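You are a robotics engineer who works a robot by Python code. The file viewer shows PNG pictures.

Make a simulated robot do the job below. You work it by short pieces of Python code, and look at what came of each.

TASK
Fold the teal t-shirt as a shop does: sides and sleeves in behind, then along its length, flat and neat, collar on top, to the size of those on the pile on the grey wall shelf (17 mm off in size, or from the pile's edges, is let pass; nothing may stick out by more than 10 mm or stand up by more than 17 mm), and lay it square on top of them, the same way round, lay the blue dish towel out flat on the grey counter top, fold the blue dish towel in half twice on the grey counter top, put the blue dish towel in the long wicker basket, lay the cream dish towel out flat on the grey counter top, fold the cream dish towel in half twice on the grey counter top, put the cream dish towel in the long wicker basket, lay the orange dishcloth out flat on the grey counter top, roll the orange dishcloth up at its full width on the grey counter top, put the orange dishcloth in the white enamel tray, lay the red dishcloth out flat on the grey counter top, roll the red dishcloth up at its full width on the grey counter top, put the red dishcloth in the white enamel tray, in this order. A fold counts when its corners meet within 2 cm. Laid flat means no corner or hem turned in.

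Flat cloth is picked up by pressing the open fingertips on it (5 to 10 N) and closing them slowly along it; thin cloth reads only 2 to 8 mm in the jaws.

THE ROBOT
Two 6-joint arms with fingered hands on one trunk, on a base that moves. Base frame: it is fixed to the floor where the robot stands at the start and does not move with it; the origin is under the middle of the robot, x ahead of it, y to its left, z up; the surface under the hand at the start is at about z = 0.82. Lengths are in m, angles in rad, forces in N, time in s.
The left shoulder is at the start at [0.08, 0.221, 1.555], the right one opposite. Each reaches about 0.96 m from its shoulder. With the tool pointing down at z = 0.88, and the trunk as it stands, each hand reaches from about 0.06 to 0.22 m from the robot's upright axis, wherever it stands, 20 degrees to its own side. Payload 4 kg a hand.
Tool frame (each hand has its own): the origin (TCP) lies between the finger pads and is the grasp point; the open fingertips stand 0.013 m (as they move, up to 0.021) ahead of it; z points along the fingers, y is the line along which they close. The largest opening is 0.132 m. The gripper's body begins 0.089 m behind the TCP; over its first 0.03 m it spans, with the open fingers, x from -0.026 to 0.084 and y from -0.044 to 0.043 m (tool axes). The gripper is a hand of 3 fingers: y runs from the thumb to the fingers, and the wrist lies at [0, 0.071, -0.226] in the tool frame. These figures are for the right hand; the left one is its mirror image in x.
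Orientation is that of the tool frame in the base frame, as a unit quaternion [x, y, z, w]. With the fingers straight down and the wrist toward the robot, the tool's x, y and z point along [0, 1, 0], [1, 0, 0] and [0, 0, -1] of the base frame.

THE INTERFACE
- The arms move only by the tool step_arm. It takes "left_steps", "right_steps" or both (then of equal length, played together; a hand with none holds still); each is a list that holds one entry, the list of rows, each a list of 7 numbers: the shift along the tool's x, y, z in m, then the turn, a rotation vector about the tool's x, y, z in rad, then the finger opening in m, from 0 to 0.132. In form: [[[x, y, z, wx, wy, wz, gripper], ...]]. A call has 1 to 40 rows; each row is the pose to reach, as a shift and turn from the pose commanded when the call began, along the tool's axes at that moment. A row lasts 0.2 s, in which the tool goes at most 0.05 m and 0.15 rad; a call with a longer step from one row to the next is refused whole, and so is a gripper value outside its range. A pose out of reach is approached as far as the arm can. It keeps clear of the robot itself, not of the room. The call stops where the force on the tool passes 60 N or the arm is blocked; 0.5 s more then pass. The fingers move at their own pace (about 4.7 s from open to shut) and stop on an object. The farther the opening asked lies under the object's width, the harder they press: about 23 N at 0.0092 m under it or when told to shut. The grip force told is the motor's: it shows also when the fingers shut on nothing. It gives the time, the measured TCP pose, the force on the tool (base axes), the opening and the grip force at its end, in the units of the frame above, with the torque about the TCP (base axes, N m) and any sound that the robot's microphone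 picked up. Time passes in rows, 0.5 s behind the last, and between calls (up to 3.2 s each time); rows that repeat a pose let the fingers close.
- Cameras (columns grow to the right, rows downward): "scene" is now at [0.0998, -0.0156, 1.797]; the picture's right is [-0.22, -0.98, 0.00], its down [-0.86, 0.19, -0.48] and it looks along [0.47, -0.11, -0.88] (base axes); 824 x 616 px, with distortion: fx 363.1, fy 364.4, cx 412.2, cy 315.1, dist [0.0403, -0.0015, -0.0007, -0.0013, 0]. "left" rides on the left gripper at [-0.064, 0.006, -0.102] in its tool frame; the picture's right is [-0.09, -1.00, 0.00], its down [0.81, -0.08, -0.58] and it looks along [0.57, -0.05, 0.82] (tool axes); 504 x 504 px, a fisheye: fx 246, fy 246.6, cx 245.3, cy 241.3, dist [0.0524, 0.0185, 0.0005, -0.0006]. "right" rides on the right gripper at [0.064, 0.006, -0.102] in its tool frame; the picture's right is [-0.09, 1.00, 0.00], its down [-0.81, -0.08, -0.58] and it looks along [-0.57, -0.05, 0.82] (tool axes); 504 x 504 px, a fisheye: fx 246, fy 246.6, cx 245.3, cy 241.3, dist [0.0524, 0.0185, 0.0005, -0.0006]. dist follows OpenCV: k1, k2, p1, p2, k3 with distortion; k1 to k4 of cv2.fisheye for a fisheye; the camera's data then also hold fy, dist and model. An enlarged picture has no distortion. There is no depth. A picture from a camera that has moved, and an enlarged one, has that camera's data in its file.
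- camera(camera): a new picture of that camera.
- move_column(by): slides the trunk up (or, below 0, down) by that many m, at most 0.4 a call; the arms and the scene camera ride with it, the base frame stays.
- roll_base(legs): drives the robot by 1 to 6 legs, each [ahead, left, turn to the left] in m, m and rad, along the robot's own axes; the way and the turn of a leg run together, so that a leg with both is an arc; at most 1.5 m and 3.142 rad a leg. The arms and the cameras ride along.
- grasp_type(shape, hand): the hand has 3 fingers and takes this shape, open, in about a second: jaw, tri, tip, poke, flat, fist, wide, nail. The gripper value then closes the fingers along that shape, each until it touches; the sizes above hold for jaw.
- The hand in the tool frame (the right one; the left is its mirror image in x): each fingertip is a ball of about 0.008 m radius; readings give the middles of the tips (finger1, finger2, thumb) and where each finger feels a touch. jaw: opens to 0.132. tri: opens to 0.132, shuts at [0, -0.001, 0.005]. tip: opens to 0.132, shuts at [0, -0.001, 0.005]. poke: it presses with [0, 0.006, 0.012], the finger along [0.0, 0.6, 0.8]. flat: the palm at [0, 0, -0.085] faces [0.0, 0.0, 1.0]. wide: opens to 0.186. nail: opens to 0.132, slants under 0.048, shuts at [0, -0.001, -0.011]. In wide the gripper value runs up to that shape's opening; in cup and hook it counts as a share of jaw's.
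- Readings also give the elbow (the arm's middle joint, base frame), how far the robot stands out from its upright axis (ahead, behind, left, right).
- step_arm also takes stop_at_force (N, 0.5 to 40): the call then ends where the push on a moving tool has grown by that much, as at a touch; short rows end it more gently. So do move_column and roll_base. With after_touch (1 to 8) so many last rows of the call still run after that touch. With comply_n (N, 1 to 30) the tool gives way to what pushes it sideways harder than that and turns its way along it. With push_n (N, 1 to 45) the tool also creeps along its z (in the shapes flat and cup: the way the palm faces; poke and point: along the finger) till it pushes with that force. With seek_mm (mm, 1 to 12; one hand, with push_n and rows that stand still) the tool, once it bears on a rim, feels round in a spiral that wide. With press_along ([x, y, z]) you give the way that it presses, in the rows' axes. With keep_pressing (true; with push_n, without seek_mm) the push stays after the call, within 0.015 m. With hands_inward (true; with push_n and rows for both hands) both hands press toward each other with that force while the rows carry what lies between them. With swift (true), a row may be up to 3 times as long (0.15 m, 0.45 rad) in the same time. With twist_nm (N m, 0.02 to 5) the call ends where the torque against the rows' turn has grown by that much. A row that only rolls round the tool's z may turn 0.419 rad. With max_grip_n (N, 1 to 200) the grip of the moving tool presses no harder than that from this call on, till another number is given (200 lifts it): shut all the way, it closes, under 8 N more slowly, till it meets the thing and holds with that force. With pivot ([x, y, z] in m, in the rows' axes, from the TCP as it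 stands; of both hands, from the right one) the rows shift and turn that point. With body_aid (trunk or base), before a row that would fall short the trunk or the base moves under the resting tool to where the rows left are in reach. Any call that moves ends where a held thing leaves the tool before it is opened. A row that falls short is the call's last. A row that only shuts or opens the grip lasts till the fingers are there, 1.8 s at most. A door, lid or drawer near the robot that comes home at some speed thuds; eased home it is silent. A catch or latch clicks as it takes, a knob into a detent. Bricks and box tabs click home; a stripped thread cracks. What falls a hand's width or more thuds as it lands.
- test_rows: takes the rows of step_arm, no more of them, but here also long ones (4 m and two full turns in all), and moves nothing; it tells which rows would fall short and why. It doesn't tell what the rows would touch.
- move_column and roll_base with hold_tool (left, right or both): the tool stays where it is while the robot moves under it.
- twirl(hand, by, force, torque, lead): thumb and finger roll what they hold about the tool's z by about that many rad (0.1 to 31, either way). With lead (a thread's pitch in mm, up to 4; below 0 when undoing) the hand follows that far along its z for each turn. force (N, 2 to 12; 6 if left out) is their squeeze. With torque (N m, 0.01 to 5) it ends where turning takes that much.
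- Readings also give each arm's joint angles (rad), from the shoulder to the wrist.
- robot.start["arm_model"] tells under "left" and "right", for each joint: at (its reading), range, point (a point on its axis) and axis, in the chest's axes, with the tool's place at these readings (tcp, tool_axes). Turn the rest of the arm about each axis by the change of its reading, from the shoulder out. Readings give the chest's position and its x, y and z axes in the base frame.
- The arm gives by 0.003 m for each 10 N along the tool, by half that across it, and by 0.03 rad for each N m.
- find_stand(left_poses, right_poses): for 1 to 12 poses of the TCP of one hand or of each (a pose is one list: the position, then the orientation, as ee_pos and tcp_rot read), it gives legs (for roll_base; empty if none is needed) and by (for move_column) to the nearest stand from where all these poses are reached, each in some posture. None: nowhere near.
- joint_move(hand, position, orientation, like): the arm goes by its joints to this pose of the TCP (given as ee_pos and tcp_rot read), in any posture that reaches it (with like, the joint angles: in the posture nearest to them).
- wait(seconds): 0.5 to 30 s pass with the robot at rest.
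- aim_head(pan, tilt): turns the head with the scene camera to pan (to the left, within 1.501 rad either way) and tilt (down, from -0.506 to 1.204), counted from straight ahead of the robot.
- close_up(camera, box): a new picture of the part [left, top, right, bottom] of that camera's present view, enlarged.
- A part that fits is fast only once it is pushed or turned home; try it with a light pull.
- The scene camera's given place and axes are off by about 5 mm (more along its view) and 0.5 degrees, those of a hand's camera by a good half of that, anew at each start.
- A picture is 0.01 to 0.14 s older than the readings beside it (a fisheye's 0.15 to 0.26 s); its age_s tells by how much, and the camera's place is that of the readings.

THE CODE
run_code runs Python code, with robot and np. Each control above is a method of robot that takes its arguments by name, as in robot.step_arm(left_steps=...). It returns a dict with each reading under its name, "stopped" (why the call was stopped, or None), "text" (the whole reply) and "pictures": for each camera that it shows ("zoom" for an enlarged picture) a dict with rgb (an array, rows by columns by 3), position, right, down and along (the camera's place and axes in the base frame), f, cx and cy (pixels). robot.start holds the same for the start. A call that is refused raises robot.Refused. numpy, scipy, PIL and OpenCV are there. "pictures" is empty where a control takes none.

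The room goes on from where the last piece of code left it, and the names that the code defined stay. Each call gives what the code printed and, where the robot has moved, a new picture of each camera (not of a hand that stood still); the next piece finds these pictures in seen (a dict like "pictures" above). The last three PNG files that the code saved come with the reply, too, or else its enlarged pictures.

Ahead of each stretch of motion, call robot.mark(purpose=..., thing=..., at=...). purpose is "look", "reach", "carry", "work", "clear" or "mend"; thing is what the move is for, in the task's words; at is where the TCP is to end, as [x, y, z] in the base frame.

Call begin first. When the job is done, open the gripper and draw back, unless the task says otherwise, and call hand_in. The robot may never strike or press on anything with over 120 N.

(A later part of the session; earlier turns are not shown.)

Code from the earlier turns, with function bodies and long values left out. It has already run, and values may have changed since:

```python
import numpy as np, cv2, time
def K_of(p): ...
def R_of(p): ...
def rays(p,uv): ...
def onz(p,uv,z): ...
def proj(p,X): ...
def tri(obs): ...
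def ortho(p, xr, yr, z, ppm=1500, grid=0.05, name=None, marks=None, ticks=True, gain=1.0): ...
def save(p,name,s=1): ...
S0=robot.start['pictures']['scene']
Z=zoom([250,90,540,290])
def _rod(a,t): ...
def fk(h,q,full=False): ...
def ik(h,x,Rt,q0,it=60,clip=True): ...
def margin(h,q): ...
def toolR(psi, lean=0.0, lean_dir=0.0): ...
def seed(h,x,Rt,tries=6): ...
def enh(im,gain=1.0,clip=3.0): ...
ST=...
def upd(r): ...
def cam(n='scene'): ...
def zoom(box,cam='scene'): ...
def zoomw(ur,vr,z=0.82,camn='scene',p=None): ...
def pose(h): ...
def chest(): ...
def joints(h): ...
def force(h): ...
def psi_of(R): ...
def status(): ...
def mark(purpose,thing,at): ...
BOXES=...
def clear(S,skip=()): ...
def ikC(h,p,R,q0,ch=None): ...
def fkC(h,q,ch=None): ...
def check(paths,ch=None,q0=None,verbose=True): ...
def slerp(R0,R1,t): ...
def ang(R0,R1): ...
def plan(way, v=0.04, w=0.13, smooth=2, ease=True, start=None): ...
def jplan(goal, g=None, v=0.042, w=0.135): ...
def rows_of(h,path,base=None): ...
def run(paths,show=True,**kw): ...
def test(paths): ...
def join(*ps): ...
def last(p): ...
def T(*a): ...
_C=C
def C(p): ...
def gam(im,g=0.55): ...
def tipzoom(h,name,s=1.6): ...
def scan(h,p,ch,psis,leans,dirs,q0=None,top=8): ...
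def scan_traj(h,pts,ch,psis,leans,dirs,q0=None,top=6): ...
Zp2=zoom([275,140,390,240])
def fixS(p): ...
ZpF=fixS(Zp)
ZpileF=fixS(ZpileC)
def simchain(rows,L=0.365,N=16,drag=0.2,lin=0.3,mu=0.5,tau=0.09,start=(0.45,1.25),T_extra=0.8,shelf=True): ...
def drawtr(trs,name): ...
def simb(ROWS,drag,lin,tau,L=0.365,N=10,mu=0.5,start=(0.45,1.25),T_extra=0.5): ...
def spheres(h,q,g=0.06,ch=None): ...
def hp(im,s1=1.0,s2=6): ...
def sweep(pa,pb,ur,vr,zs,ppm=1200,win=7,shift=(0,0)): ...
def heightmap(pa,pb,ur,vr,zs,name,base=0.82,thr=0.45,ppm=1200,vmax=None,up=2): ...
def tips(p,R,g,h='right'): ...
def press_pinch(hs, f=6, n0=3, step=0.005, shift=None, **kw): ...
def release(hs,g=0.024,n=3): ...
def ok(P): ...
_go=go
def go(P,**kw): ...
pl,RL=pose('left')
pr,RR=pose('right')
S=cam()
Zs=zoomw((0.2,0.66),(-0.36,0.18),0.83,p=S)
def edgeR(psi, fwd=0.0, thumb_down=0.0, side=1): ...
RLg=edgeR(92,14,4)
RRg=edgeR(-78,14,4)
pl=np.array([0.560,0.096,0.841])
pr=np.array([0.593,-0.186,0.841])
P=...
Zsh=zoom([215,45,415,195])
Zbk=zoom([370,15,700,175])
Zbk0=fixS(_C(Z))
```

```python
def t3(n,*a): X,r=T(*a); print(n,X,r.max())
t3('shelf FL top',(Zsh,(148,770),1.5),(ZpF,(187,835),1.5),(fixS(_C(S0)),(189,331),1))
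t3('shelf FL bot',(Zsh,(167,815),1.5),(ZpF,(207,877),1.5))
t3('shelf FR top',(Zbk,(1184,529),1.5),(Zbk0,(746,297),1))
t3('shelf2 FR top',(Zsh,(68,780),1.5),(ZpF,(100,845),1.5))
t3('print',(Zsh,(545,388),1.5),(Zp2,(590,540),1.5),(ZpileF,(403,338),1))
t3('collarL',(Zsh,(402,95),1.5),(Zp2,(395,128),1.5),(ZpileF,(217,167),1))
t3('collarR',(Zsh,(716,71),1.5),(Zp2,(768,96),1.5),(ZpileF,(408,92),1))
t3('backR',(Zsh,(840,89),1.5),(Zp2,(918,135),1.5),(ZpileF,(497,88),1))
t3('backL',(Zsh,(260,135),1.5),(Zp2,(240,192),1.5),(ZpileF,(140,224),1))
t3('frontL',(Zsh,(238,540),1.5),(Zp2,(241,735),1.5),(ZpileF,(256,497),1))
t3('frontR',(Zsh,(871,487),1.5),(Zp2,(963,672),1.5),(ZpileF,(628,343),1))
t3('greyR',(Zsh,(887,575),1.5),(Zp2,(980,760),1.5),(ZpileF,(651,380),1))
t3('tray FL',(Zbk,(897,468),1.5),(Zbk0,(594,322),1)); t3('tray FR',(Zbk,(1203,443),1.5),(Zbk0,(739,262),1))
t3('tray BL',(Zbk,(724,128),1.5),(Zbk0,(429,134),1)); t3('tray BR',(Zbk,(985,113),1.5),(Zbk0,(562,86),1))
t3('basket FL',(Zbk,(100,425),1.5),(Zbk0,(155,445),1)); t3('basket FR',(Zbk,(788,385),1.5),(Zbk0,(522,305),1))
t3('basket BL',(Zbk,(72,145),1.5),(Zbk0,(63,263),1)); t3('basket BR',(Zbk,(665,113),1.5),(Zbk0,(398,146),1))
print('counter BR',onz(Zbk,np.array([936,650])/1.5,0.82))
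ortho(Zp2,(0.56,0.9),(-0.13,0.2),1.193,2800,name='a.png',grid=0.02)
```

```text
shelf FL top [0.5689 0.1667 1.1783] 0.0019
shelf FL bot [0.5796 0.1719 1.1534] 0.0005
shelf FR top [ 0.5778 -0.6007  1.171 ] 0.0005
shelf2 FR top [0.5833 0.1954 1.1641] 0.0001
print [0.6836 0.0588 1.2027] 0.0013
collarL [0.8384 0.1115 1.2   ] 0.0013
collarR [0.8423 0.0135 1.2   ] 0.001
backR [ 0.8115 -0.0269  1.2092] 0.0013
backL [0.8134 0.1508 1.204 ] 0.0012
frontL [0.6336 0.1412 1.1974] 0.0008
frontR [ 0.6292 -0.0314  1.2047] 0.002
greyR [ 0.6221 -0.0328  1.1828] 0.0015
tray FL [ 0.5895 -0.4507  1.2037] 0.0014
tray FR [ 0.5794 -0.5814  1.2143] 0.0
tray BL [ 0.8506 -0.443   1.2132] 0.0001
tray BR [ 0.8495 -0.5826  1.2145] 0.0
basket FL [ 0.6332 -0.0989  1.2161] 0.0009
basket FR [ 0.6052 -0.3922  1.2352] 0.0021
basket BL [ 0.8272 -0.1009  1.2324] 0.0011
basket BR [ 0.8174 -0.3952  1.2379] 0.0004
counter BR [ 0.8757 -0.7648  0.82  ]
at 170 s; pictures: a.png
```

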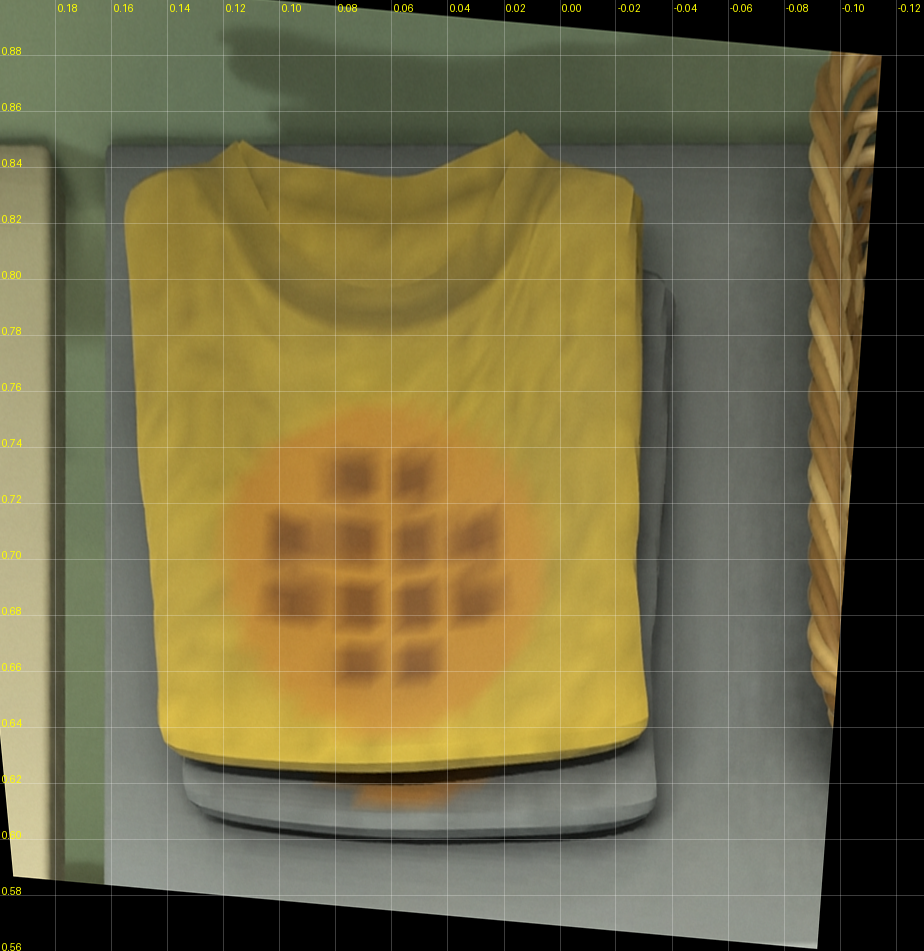

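```python
BOXES.update({'shelf':([0.57,-0.61,1.138],[0.88,0.172,1.175]),'shelf2':([0.57,0.19,1.135],[0.88,1.2,1.175]),'basket':([0.605,-0.405,1.17],[0.85,-0.083,1.24]),
 'tray':([0.578,-0.59,1.17],[0.855,-0.435,1.215]),'pile':([0.615,-0.035,1.17],[0.84,0.152,1.203]),'wall':([0.87,-2,0],[2,2,3])})
RLg=edgeR(92,16,4); RRg=edgeR(-80,18,4)
P=plan({'left':[(pl+[-0.015,0.005,0.02],RLg,0.032),(pl,RLg,0.032)],'right':[(pr+[-0.02,-0.015,0.018],RRg,0.032),(pr,RRg,0.032)]},v=[0.04,0.015]); go(P,minclear=0.01)
tipzoom('left','a.png'); tipzoom('right','b.png')
```

```text
chk left n 10 err 0.0000 [] jmargin 0.26 dq 0.08 clear 0.032 tknuckle/counter@9 q [ 0.1   0.17  1.67  0.62 -1.56  1.57]
 chk right n 10 err 0.0000 [] jmargin 0.25 dq 0.12 clear 0.027 wrist/shelf@7 q [-0.17  0.38  1.36  0.66 -1.53  1.4 ]
 arms apart 0.138 tknuckle/tknuckle@9
left [0.5606 0.0965 0.8409] psi 92 z [ 0.27  0.08 -0.96] F [ 0.  -0.2  0.6] w 0.0302 g 0.1 q [ 0.1   0.16  1.69  0.62 -1.56  1.58]
right [ 0.593  -0.1858  0.841 ] psi -80 z [ 0.32 -0.01 -0.95] F [-1.1 -0.1 -0.1] w 0.0312 g 0.2 q [-0.17  0.37  1.39  0.66 -1.53  1.4 ]
chest [-0.0386 -0.0676  1.3707] hd -5.1 t 172.6 stopped None
at 173 s; pictures: scene, right, left, a.png, b.png
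```

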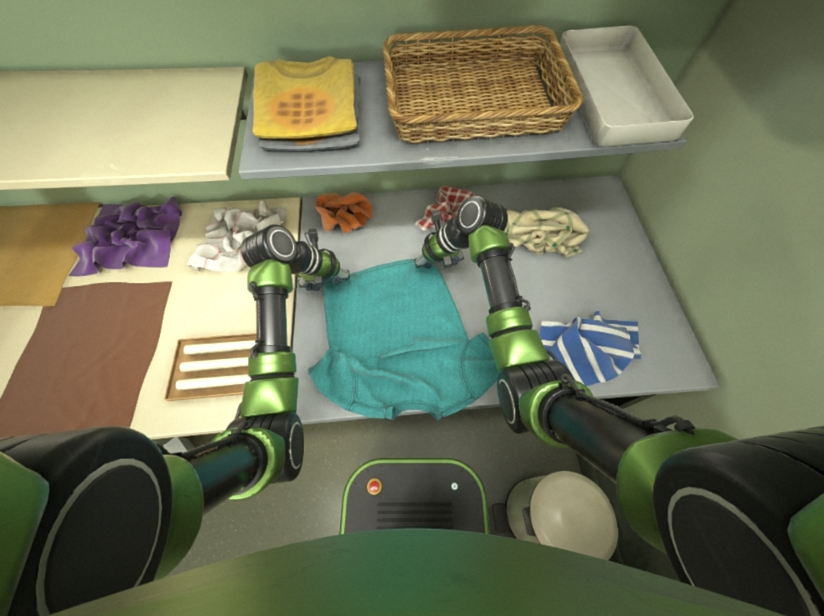

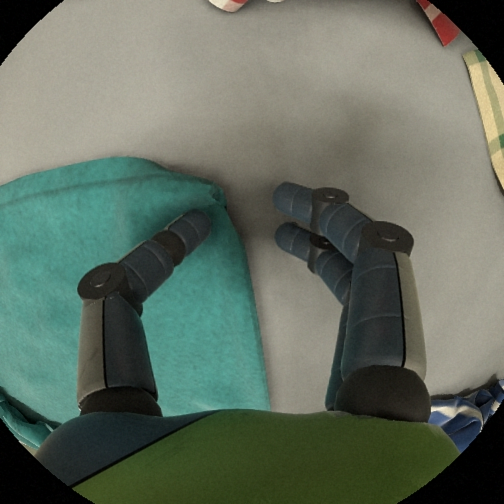

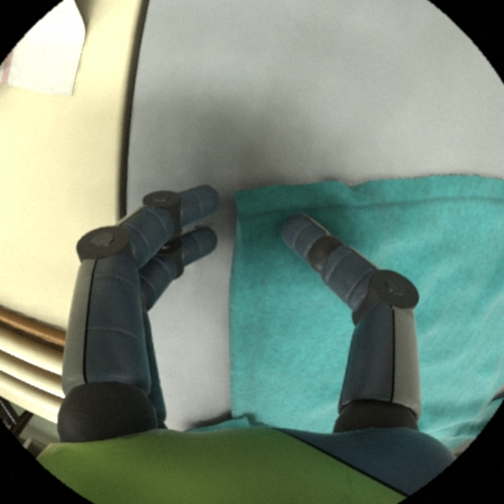

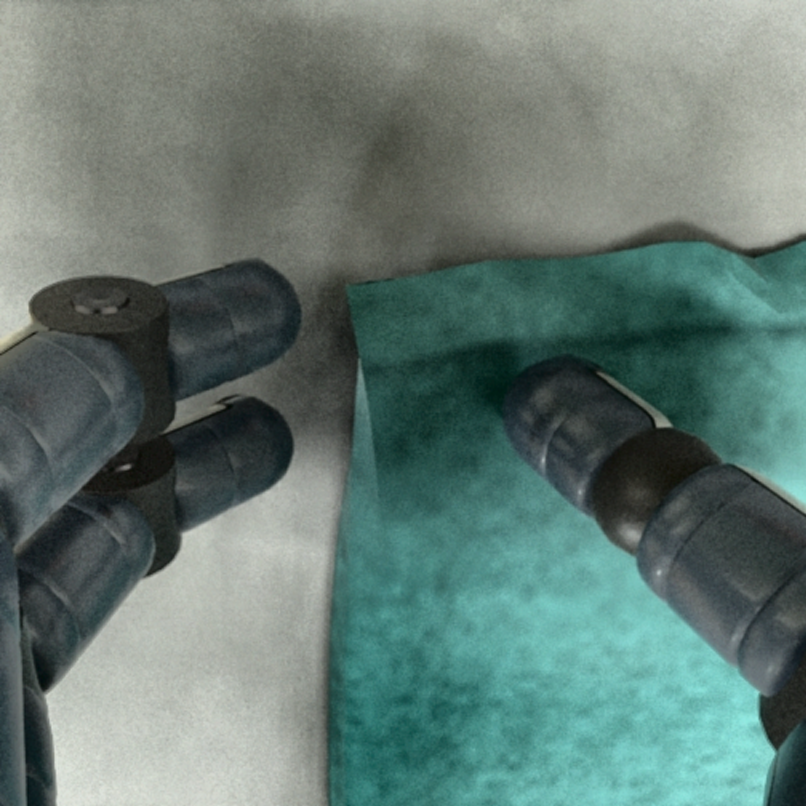

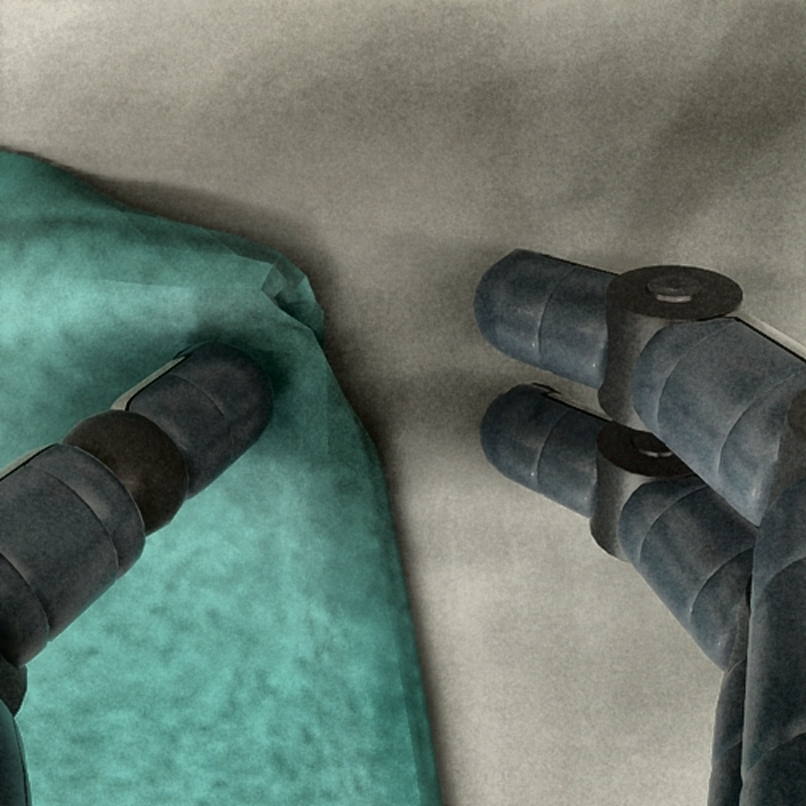

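```python
pr=np.array([0.553,-0.199,0.841]); RRg=edgeR(-78,14,4)
P=plan({'right':[([0.575,-0.193,0.848],None,0.032),(pr,RRg,0.032)]},v=0.015,smooth=1); go(P,show=False)
press_pinch(['left','right'],f=5)
tipzoom('left','a.png'); tipzoom('right','b.png')
```

```text
chk right n 4 err 0.0001 [] jmargin 0.36 dq 0.06 clear 0.031 wrist/shelf@0 q [-0.15  0.32  1.48  0.66 -1.65  1.43]
 arms apart 0.141 tknuckle/tknuckle@0
STOPPED: stopped in row 7 (right hand): the held thing left the tool; the commanded pose is now the measured one
left [0.5622 0.0973 0.8359] psi 92 z [ 0.27  0.08 -0.96] F [-1.3 -0.5  3.5] w 0.0091 g 3.2 q [ 0.1   0.16  1.66  0.62 -1.55  1.57]
right [ 0.5559 -0.1987  0.8369] psi -78 z [ 0.25 -0.01 -0.97] F [0.2 0.2 6.8] w 0.0147 g 0.0 q [-0.15  0.32  1.46  0.66 -1.64  1.42]
chest [-0.0401 -0.0676  1.3707] hd -5.1 t 177.8 stopped stopped in row 7 (right hand): the held thing left the tool; the commanded pose is now the measured one
left tips [[-0.0122, 0.0105, 0.0054], [0.0119, 0.0106, 0.0042], [-0.0003, -0.0106, 0.0031]]
right tips [[0.0117, 0.014, 0.0047], [-0.0116, 0.016, 0.0049], [-0.0008, -0.0172, 0.0039]]
at 178 s; pictures: scene, right, left, a.png, b.png
```

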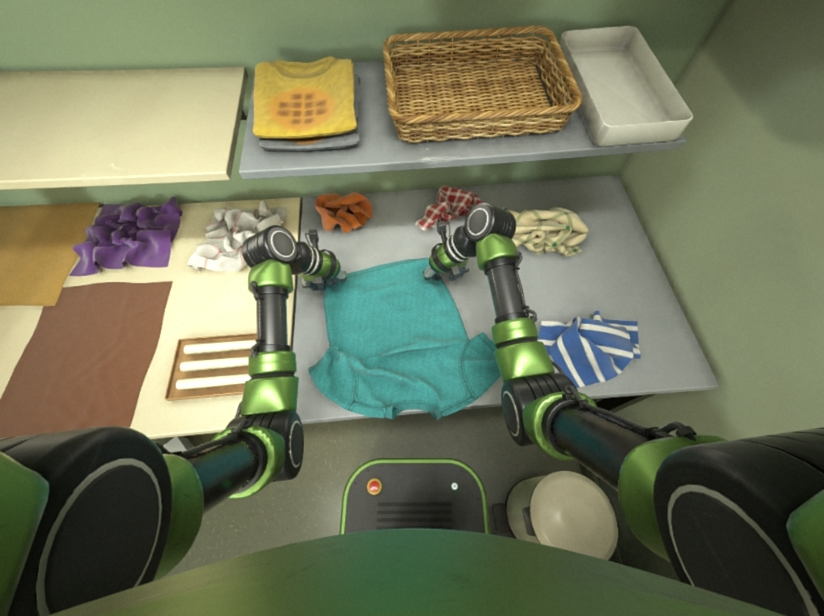

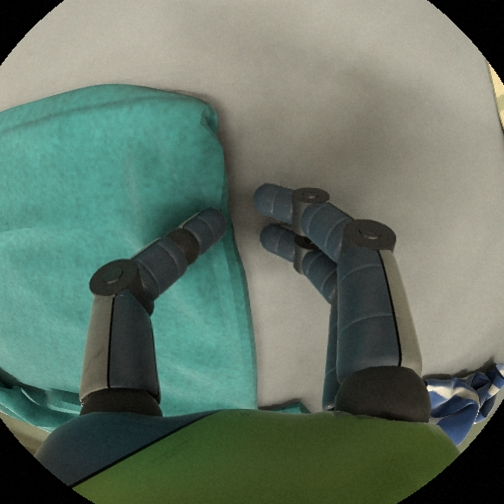

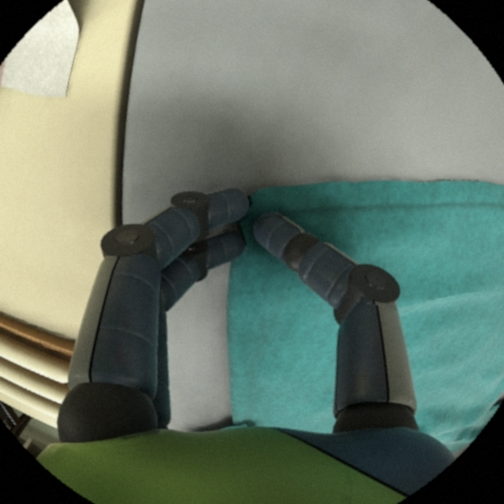

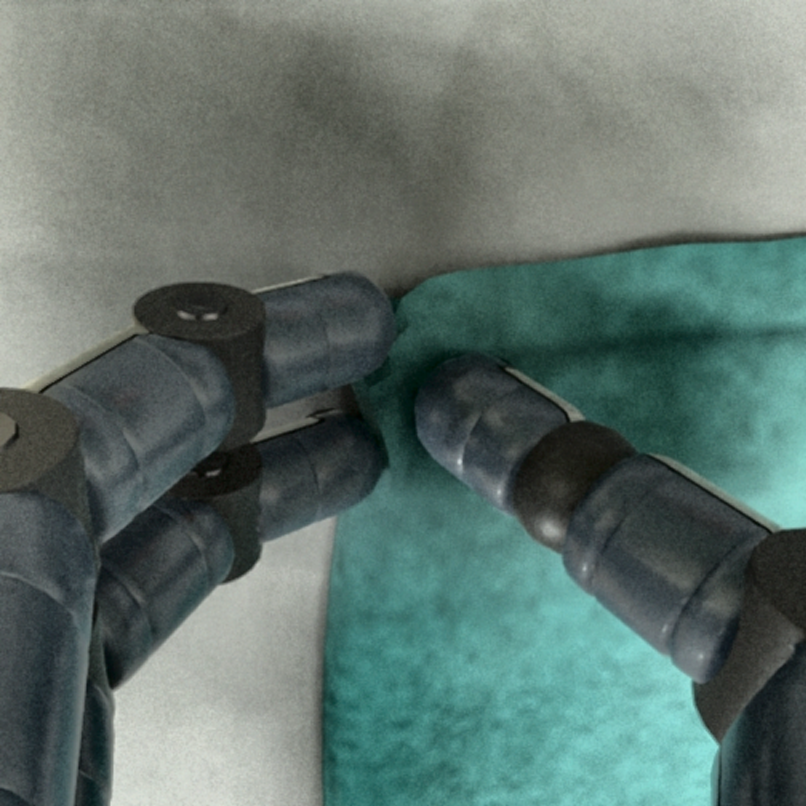

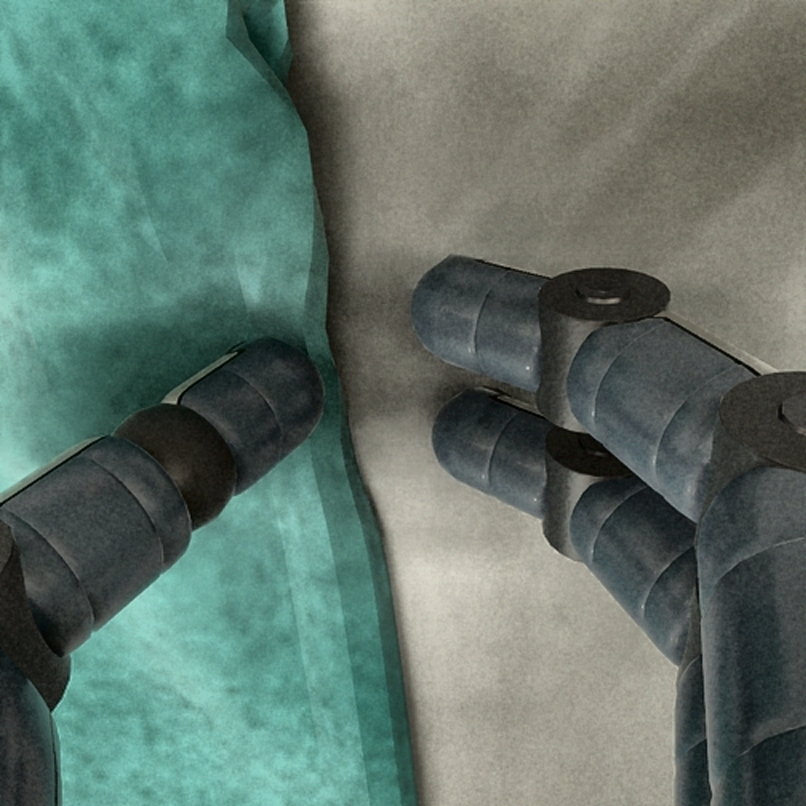

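```python
def horth(h,name,z=0.826,half=0.07,c=None,ppm=5000):
    p,R=pose(h); c=p if c is None else c; Pc=cam(h); ur=(c[0]-half,c[0]+half); vr=(c[1]-half,c[1]+half)
    Zh=zoomw(ur,vr,z,h,Pc); ortho(Zh,ur,vr,z,ppm,grid=0.02,name=name,marks=[p+R@np.array(t) for t in ST[h+'_fingertips']]); return Zh
horth('right','a.png',0.828); horth('left','b.png',0.825)
S=cam(); Zs=zoomw((0.45,0.66),(-0.26,0.15),0.83,p=S); ortho(Zs,(0.45,0.66),(-0.26,0.15),0.828,2500,name='c.png')
```

```text
at 178 s; pictures: a.png, b.png, c.png
```

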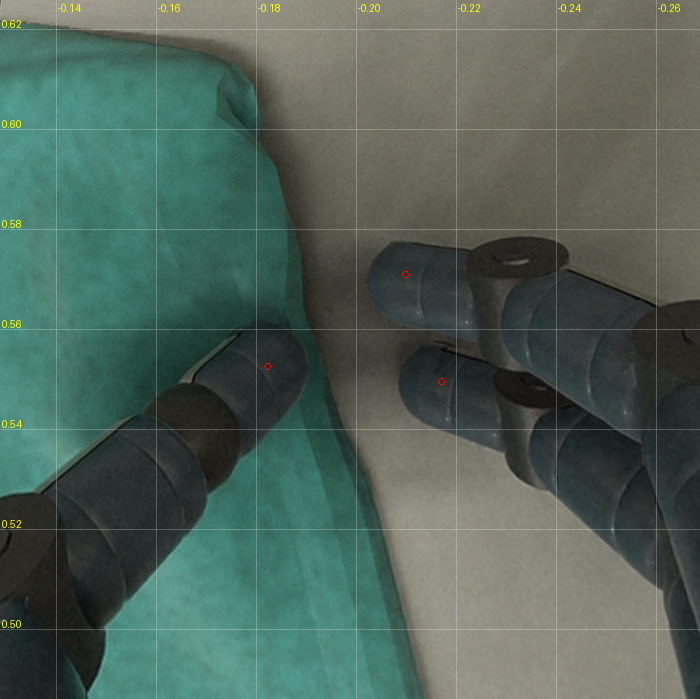

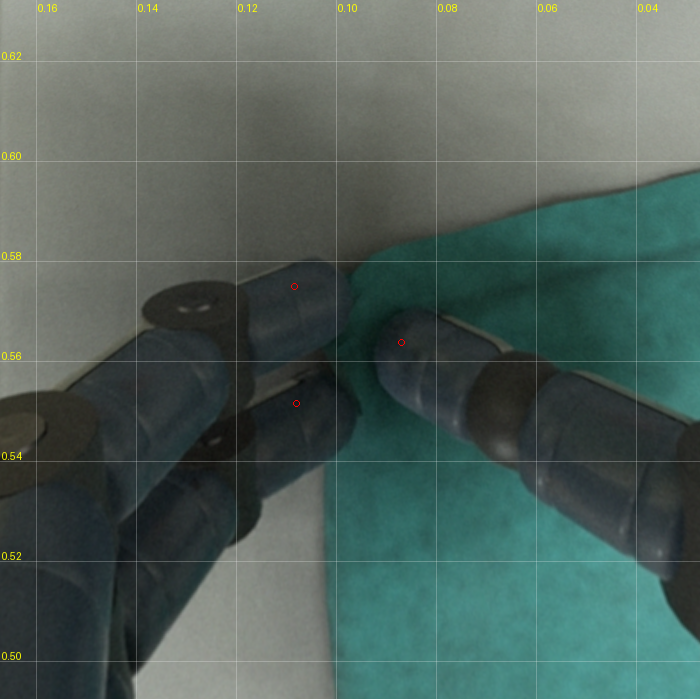

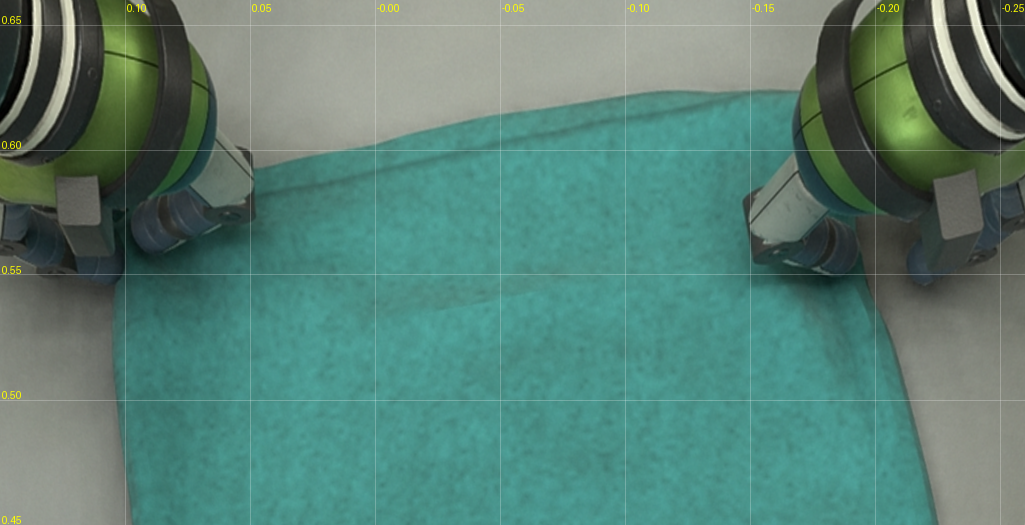

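```python
pl0,RL0=pose('left'); pr0,RR0=pose('right')
RLg=edgeR(92,2,3); pl=np.array([0.558,0.093,0.839]); RRg=toolR(-158); pr=np.array([0.612,-0.122,0.840])
mark('mend','teal t-shirt hem',pr)
P=plan({'left':[(pl0+[0,0,0.012],RL0,0.014),(pl+[0,0,0.012],RLg,0.032),(pl,RLg,0.032)],'right':[(pr0+[0,0,0.016],RR0,0.02),(pr+[0,0,0.012],RRg,0.032),(pr,RRg,0.032)]},v=[0.015,0.03,0.012]); go(P,show=False)
press_pinch(['left','right'],f=6)
tipzoom('left','a.png'); tipzoom('right','b.png')
```

```text
chk left n 16 err 0.0001 [] jmargin 0.28 dq 0.02 clear 0.008 wrist/shelf@12 q [ 0.1   0.31  1.49  0.65 -1.72  1.71]
 chk right n 16 err 0.0016 [] jmargin 0.00 dq 0.15 clear 0.011 wrist/shelf@12 q [-0.36  0.48  1.23  0.09 -1.02  3.  ]
 arms apart 0.123 palm/palm@15
left [0.5587 0.0929 0.8328] psi 92 z [ 0.04  0.06 -1.  ] F [ 0.1 -1.7  5.7] w 0.0058 g 22.8 q [ 0.1   0.3   1.5   0.65 -1.7   1.7 ]
right [ 0.6115 -0.1223  0.8332] psi -158 z [-0. -0. -1.] F [-0.9  0.2  5.6] w 0.0042 g 23.4 q [-0.36  0.47  1.23  0.08 -1.01  3.01]
chest [-0.0399 -0.0675  1.3708] hd -5.1 t 186.4 stopped None
left tips [[-0.0124, 0.0072, 0.0043], [0.0117, 0.0058, 0.0031], [-0.0002, -0.0074, 0.0008]]
right tips [[0.0121, 0.0053, 0.0022], [-0.0118, 0.0055, 0.0028], [-0.0002, -0.001, -0.0006]]
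at 186 s; pictures: scene, right, left, a.png, b.png
```

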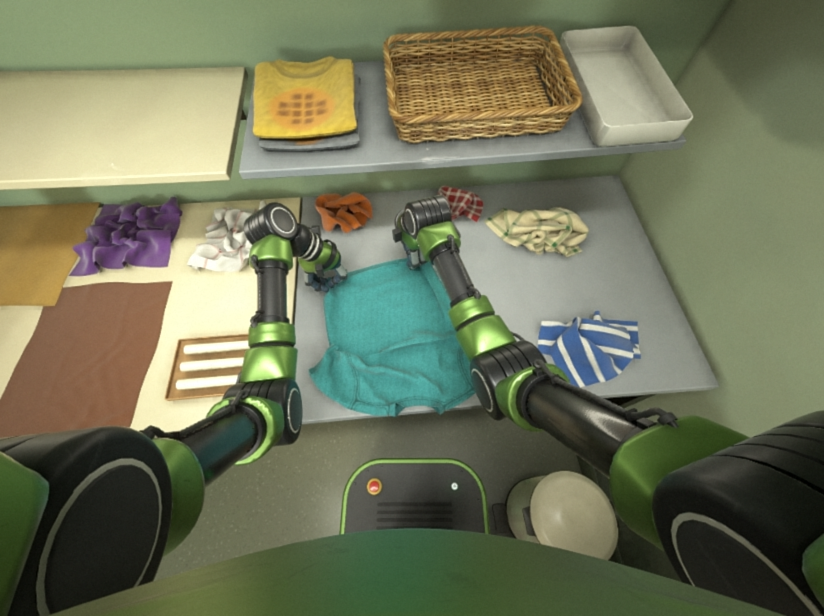

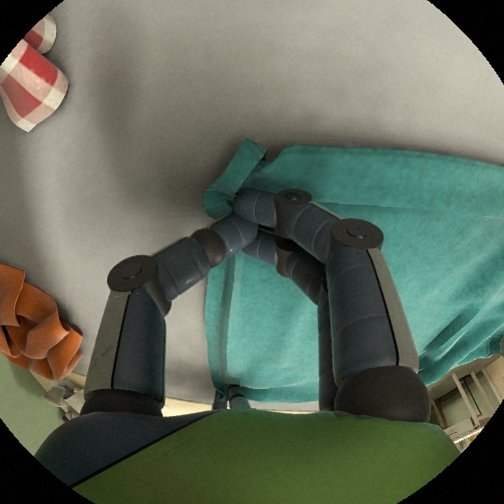

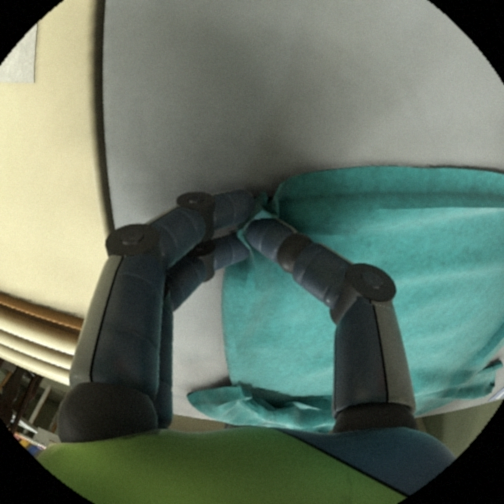

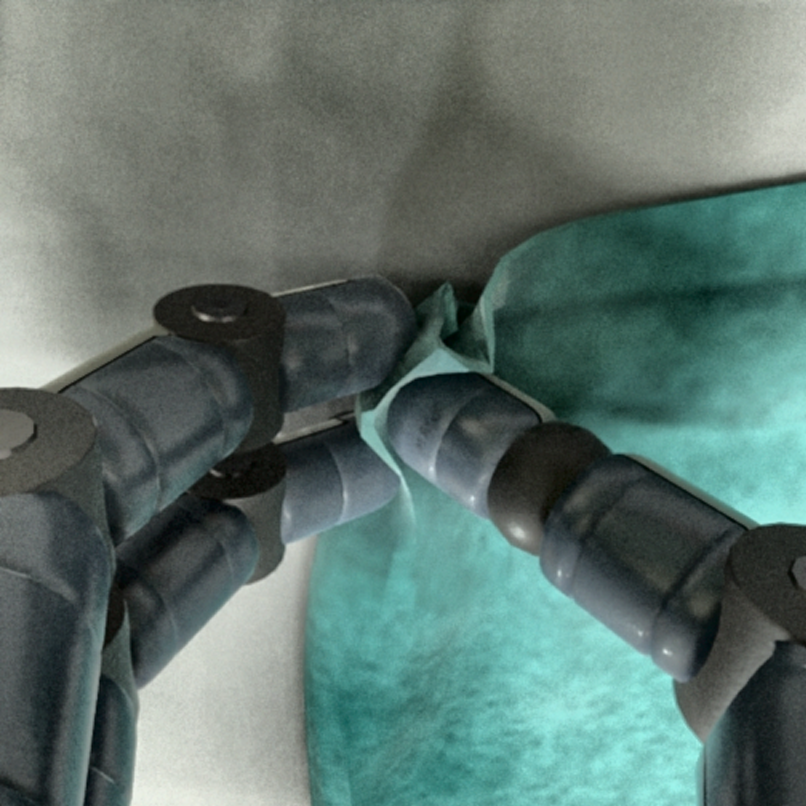

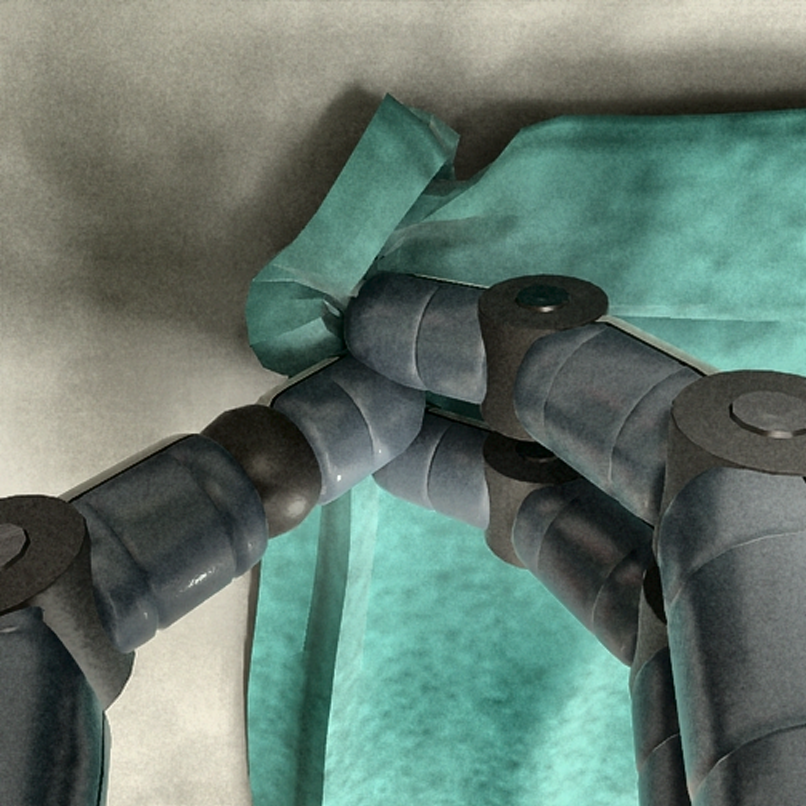

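```python
mark('work','teal t-shirt hem',[0.625,-0.14,0.865])
P=plan({'left':[([0.585,0.078,0.86],edgeR(90,22,0),0)],'right':[([0.625,-0.138,0.865],toolR(-150,22,20),0)]},v=0.012); go(P)
tipzoom('right','b.png')
S=cam(); Zs=zoomw((0.2,0.68),(-0.36,0.18),0.83,p=S)
ortho(Zs,(0.18,0.7),(-0.38,0.18),0.825,1600,name='a.png')
```

```text
chk left n 6 err 0.0001 [] jmargin 0.32 dq 0.05 clear 0.023 wrist/shelf@0 q [ 0.1   0.18  1.67  0.7  -1.5   1.5 ]
 chk right n 6 err 0.0000 [] jmargin 0.02 dq 0.10 clear 0.027 wrist/shelf@0 q [-0.28  0.28  1.48  0.37 -0.74  2.65]
 arms apart 0.123 palm/palm@0
left [0.5852 0.0788 0.8575] psi 90 z [ 0.37  0.   -0.93] F [-0.5 -0.4  0.3] w 0.0054 g 23.1 q [ 0.1   0.18  1.68  0.7  -1.5   1.5 ]
right [ 0.6252 -0.1382  0.8628] psi -149 z [ 0.35  0.13 -0.93] F [ 0.2  0.6 -0.2] w 0.0035 g 22.4 q [-0.29  0.26  1.5   0.37 -0.74  2.66]
chest [-0.0387 -0.0674  1.3707] hd -5.1 t 188.2 stopped None
at 188 s; pictures: scene, right, left, b.png, a.png
```

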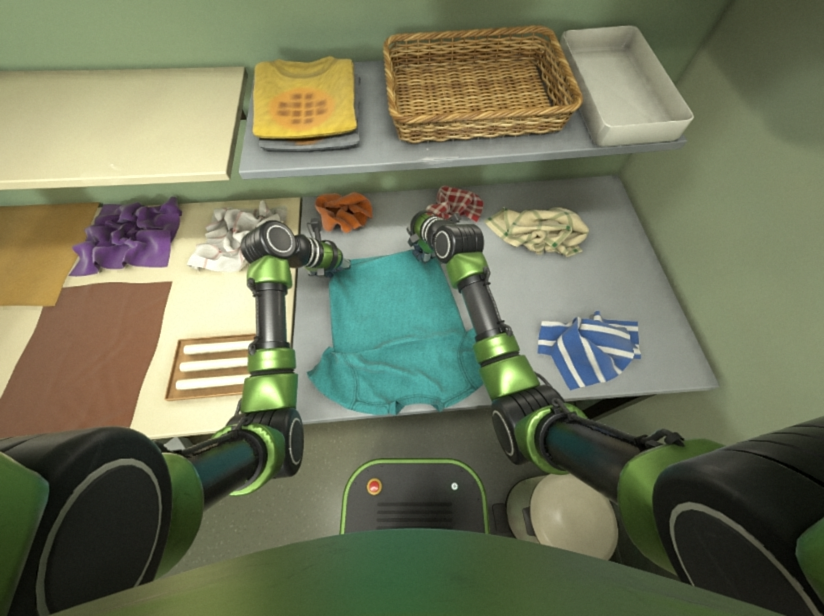

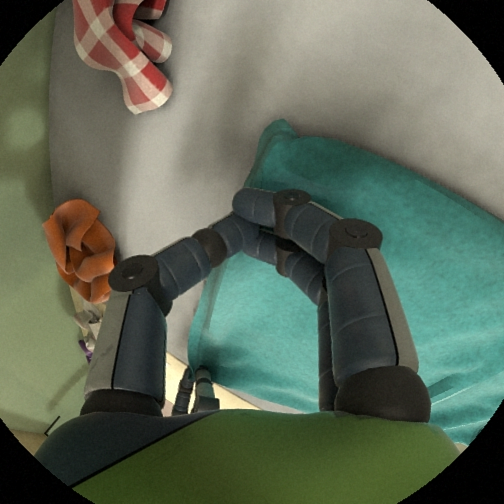

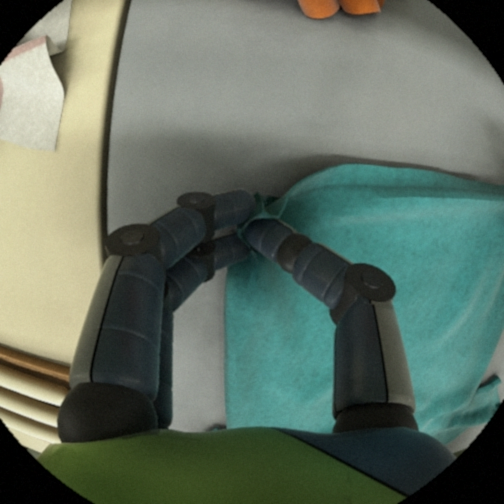

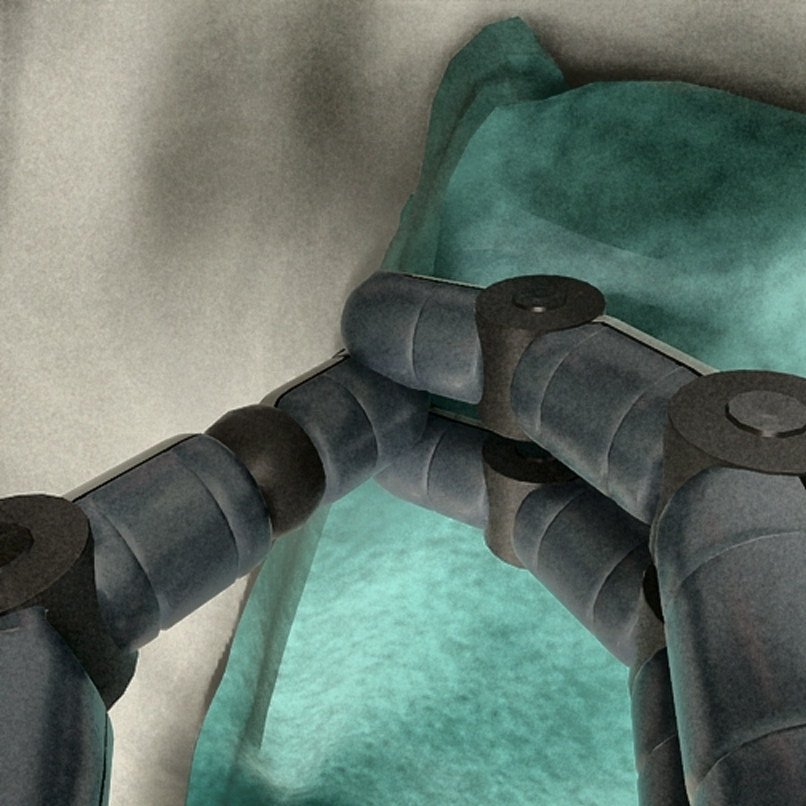

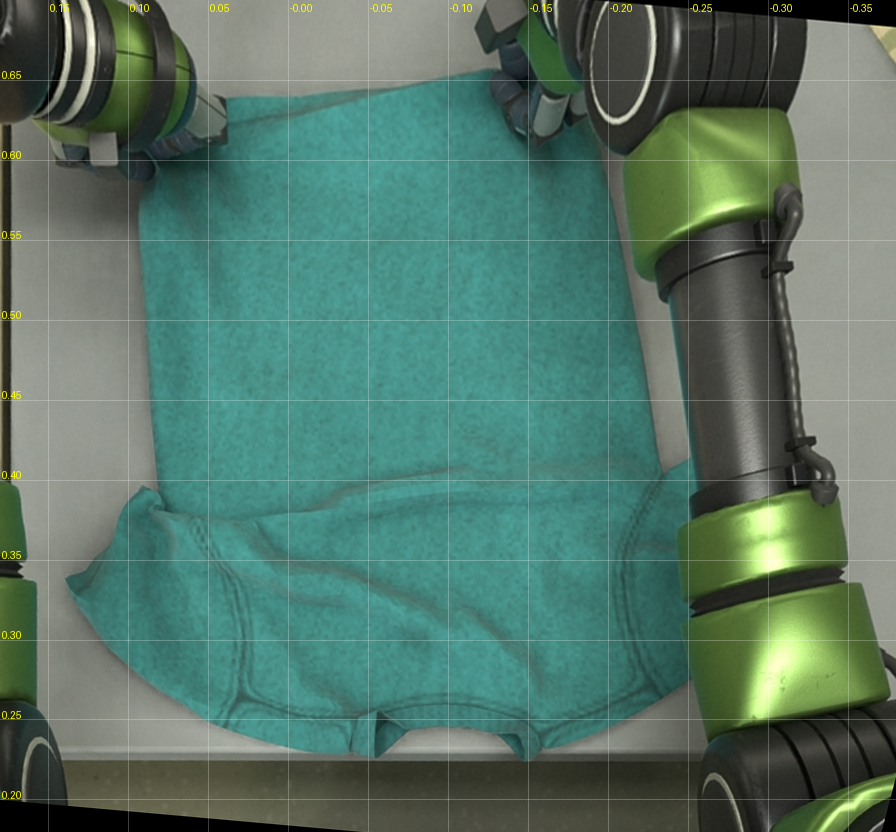

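```python
pr0,RR0=pose('right'); RRg=toolR(-115); pr=np.array([0.285,-0.005,0.842])
mark('reach','teal t-shirt shoulder',pr)
P=plan({'right':[([0.56,-0.14,0.875],toolR(-145,20,20),0.015),([0.32,-0.03,0.885],RRg,0.02),(pr,RRg,0.02)]},v=[0.035,0.045,0.02]); go(P,show=False)
p,R=pose('right'); r=run({'right':[(p,R,0.02)]*4},push_n=4,keep_pressing=True,show=False)
mark('work','teal t-shirt hem',[0.625,0.062,0.855])
P=plan({'left':[([0.622,0.064,0.855],edgeR(88,22,0),0)]},v=0.01); go(P)
S=cam(); Zs=zoomw((0.2,0.68),(-0.36,0.18),0.83,p=S)
ortho(Zs,(0.18,0.7),(-0.38,0.18),0.825,1600,name='a.png')
```

```text
chk right n 13 err 0.0001 [] jmargin 0.24 dq 0.11 clear 0.038 fknuckle/counter@12 q [-0.85 -0.13  2.02  0.25 -1.24  2.76]
 arms apart 0.075 fore/palm@12
 chk left n 6 err 0.0001 [] jmargin 0.51 dq 0.04 clear 0.024 wrist/shelf@5 q [ 0.07  0.29  1.52  0.71 -1.47  1.46]
 arms apart 0.069 fore/palm@5
left [0.6214 0.0636 0.8551] psi 88 z [ 0.37 -0.01 -0.93] F [-1.9 -0.7  0.3] w 0.0054 g 22.7 q [ 0.07  0.28  1.53  0.71 -1.47  1.46]
right [ 0.2855 -0.0043  0.8362] psi -115 z [ 0.  0. -1.] F [ 0.7 -0.   4.3] w 0.0189 g 0.1 q [-0.85 -0.13  2.01  0.25 -1.22  2.76]
chest [-0.04   -0.0673  1.3707] hd -5.1 t 194.5 stopped None
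at 195 s; pictures: scene, right, left, a.png
```

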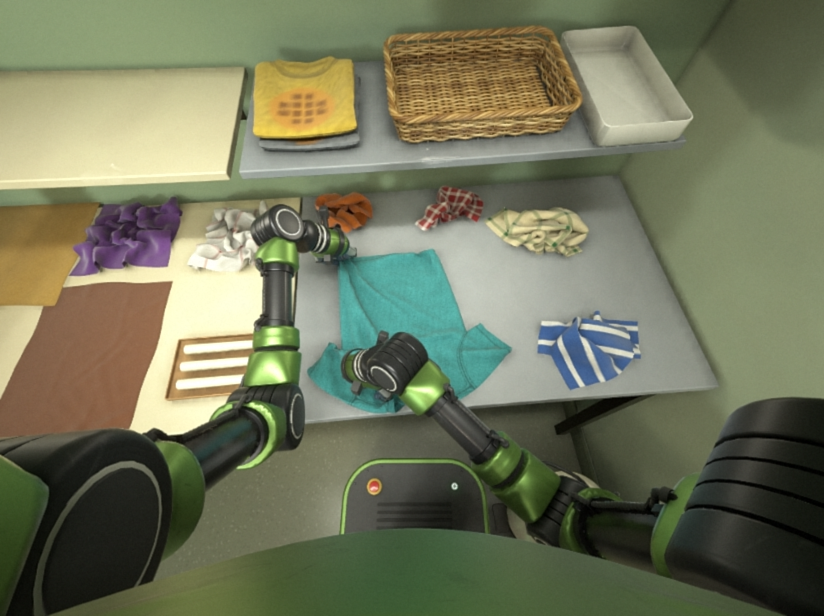

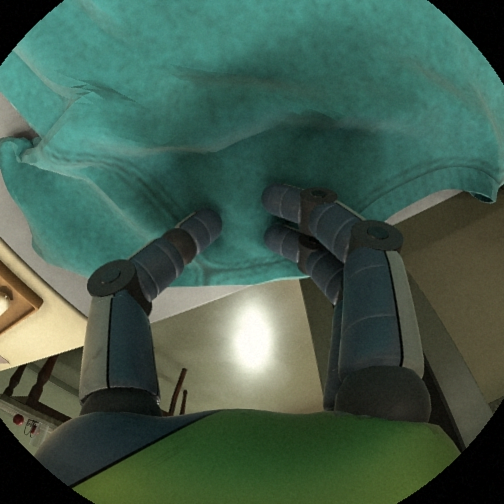

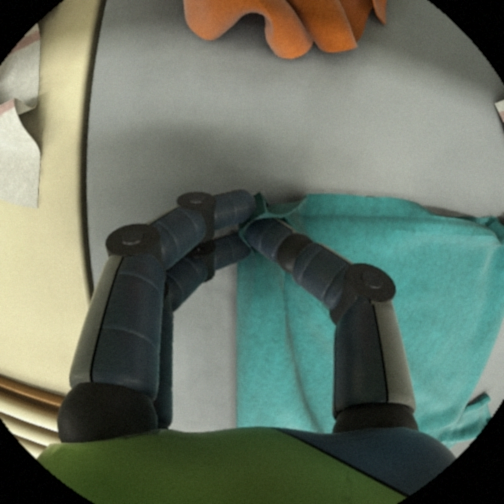

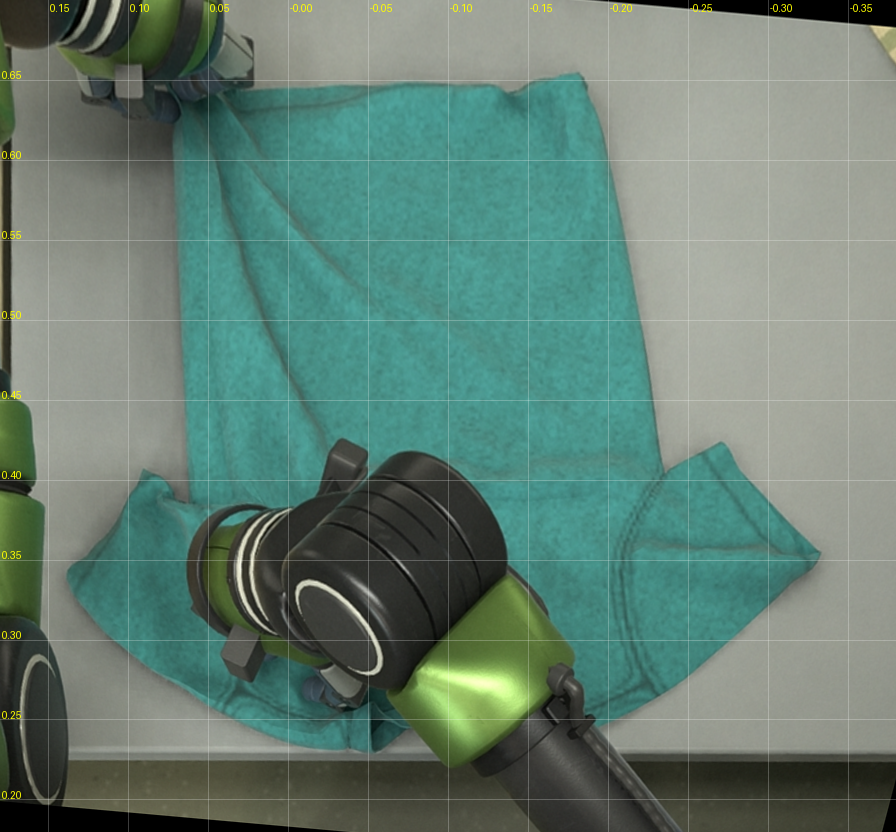

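```python
pr0,RR0=pose('right')
mark('reach','teal t-shirt hem corner',[0.63,-0.19,0.84])
P=plan({'right':[(pr0+[0,-0.005,0.04],RR0,0.025),([0.50,-0.21,0.89],toolR(-105,15,20),0.034),([0.60,-0.225,0.868],toolR(-100,22,40),0.034)],'left':[([0.619,0.064,0.852],None,0),(None,None,0),(None,None,0)]},v=[0.025,0.045,0.035]); go(P)
Zr=zoom([90,90,290,290],'right'); save(enh(Zr['rgb'],clip=2),'b.png',2)
S=cam(); Zs=zoomw((0.2,0.68),(-0.36,0.18),0.83,p=S)
ortho(Zs,(0.18,0.7),(-0.38,0.18),0.825,1600,name='a.png')
```

```text
chk right n 14 err 0.0001 [] jmargin 0.24 dq 0.14 clear 0.036 wrist/shelf@13 q [ 0.01  0.36  1.38  0.98 -1.45  1.57]
 chk left n 14 err 0.0000 [] jmargin 0.54 dq 0.02 clear 0.024 wrist/shelf@0 q [ 0.07  0.28  1.52  0.71 -1.47  1.46]
 arms apart 0.065 fore/palm@1
left [0.6192 0.0638 0.8519] psi 88 z [ 0.37 -0.02 -0.93] F [-0.3 -0.4  0.3] w 0.0054 g 23.1 q [ 0.08  0.27  1.54  0.71 -1.47  1.46]
right [ 0.5996 -0.2255  0.8668] psi -98 z [ 0.29  0.24 -0.93] F [0.8 0.5 0.3] w 0.0336 g 0.0 q [ 0.01  0.35  1.4   0.97 -1.45  1.58]
chest [-0.0385 -0.0679  1.3707] hd -5.1 t 197.9 stopped None
at 198 s; pictures: scene, right, left, b.png, a.png
```

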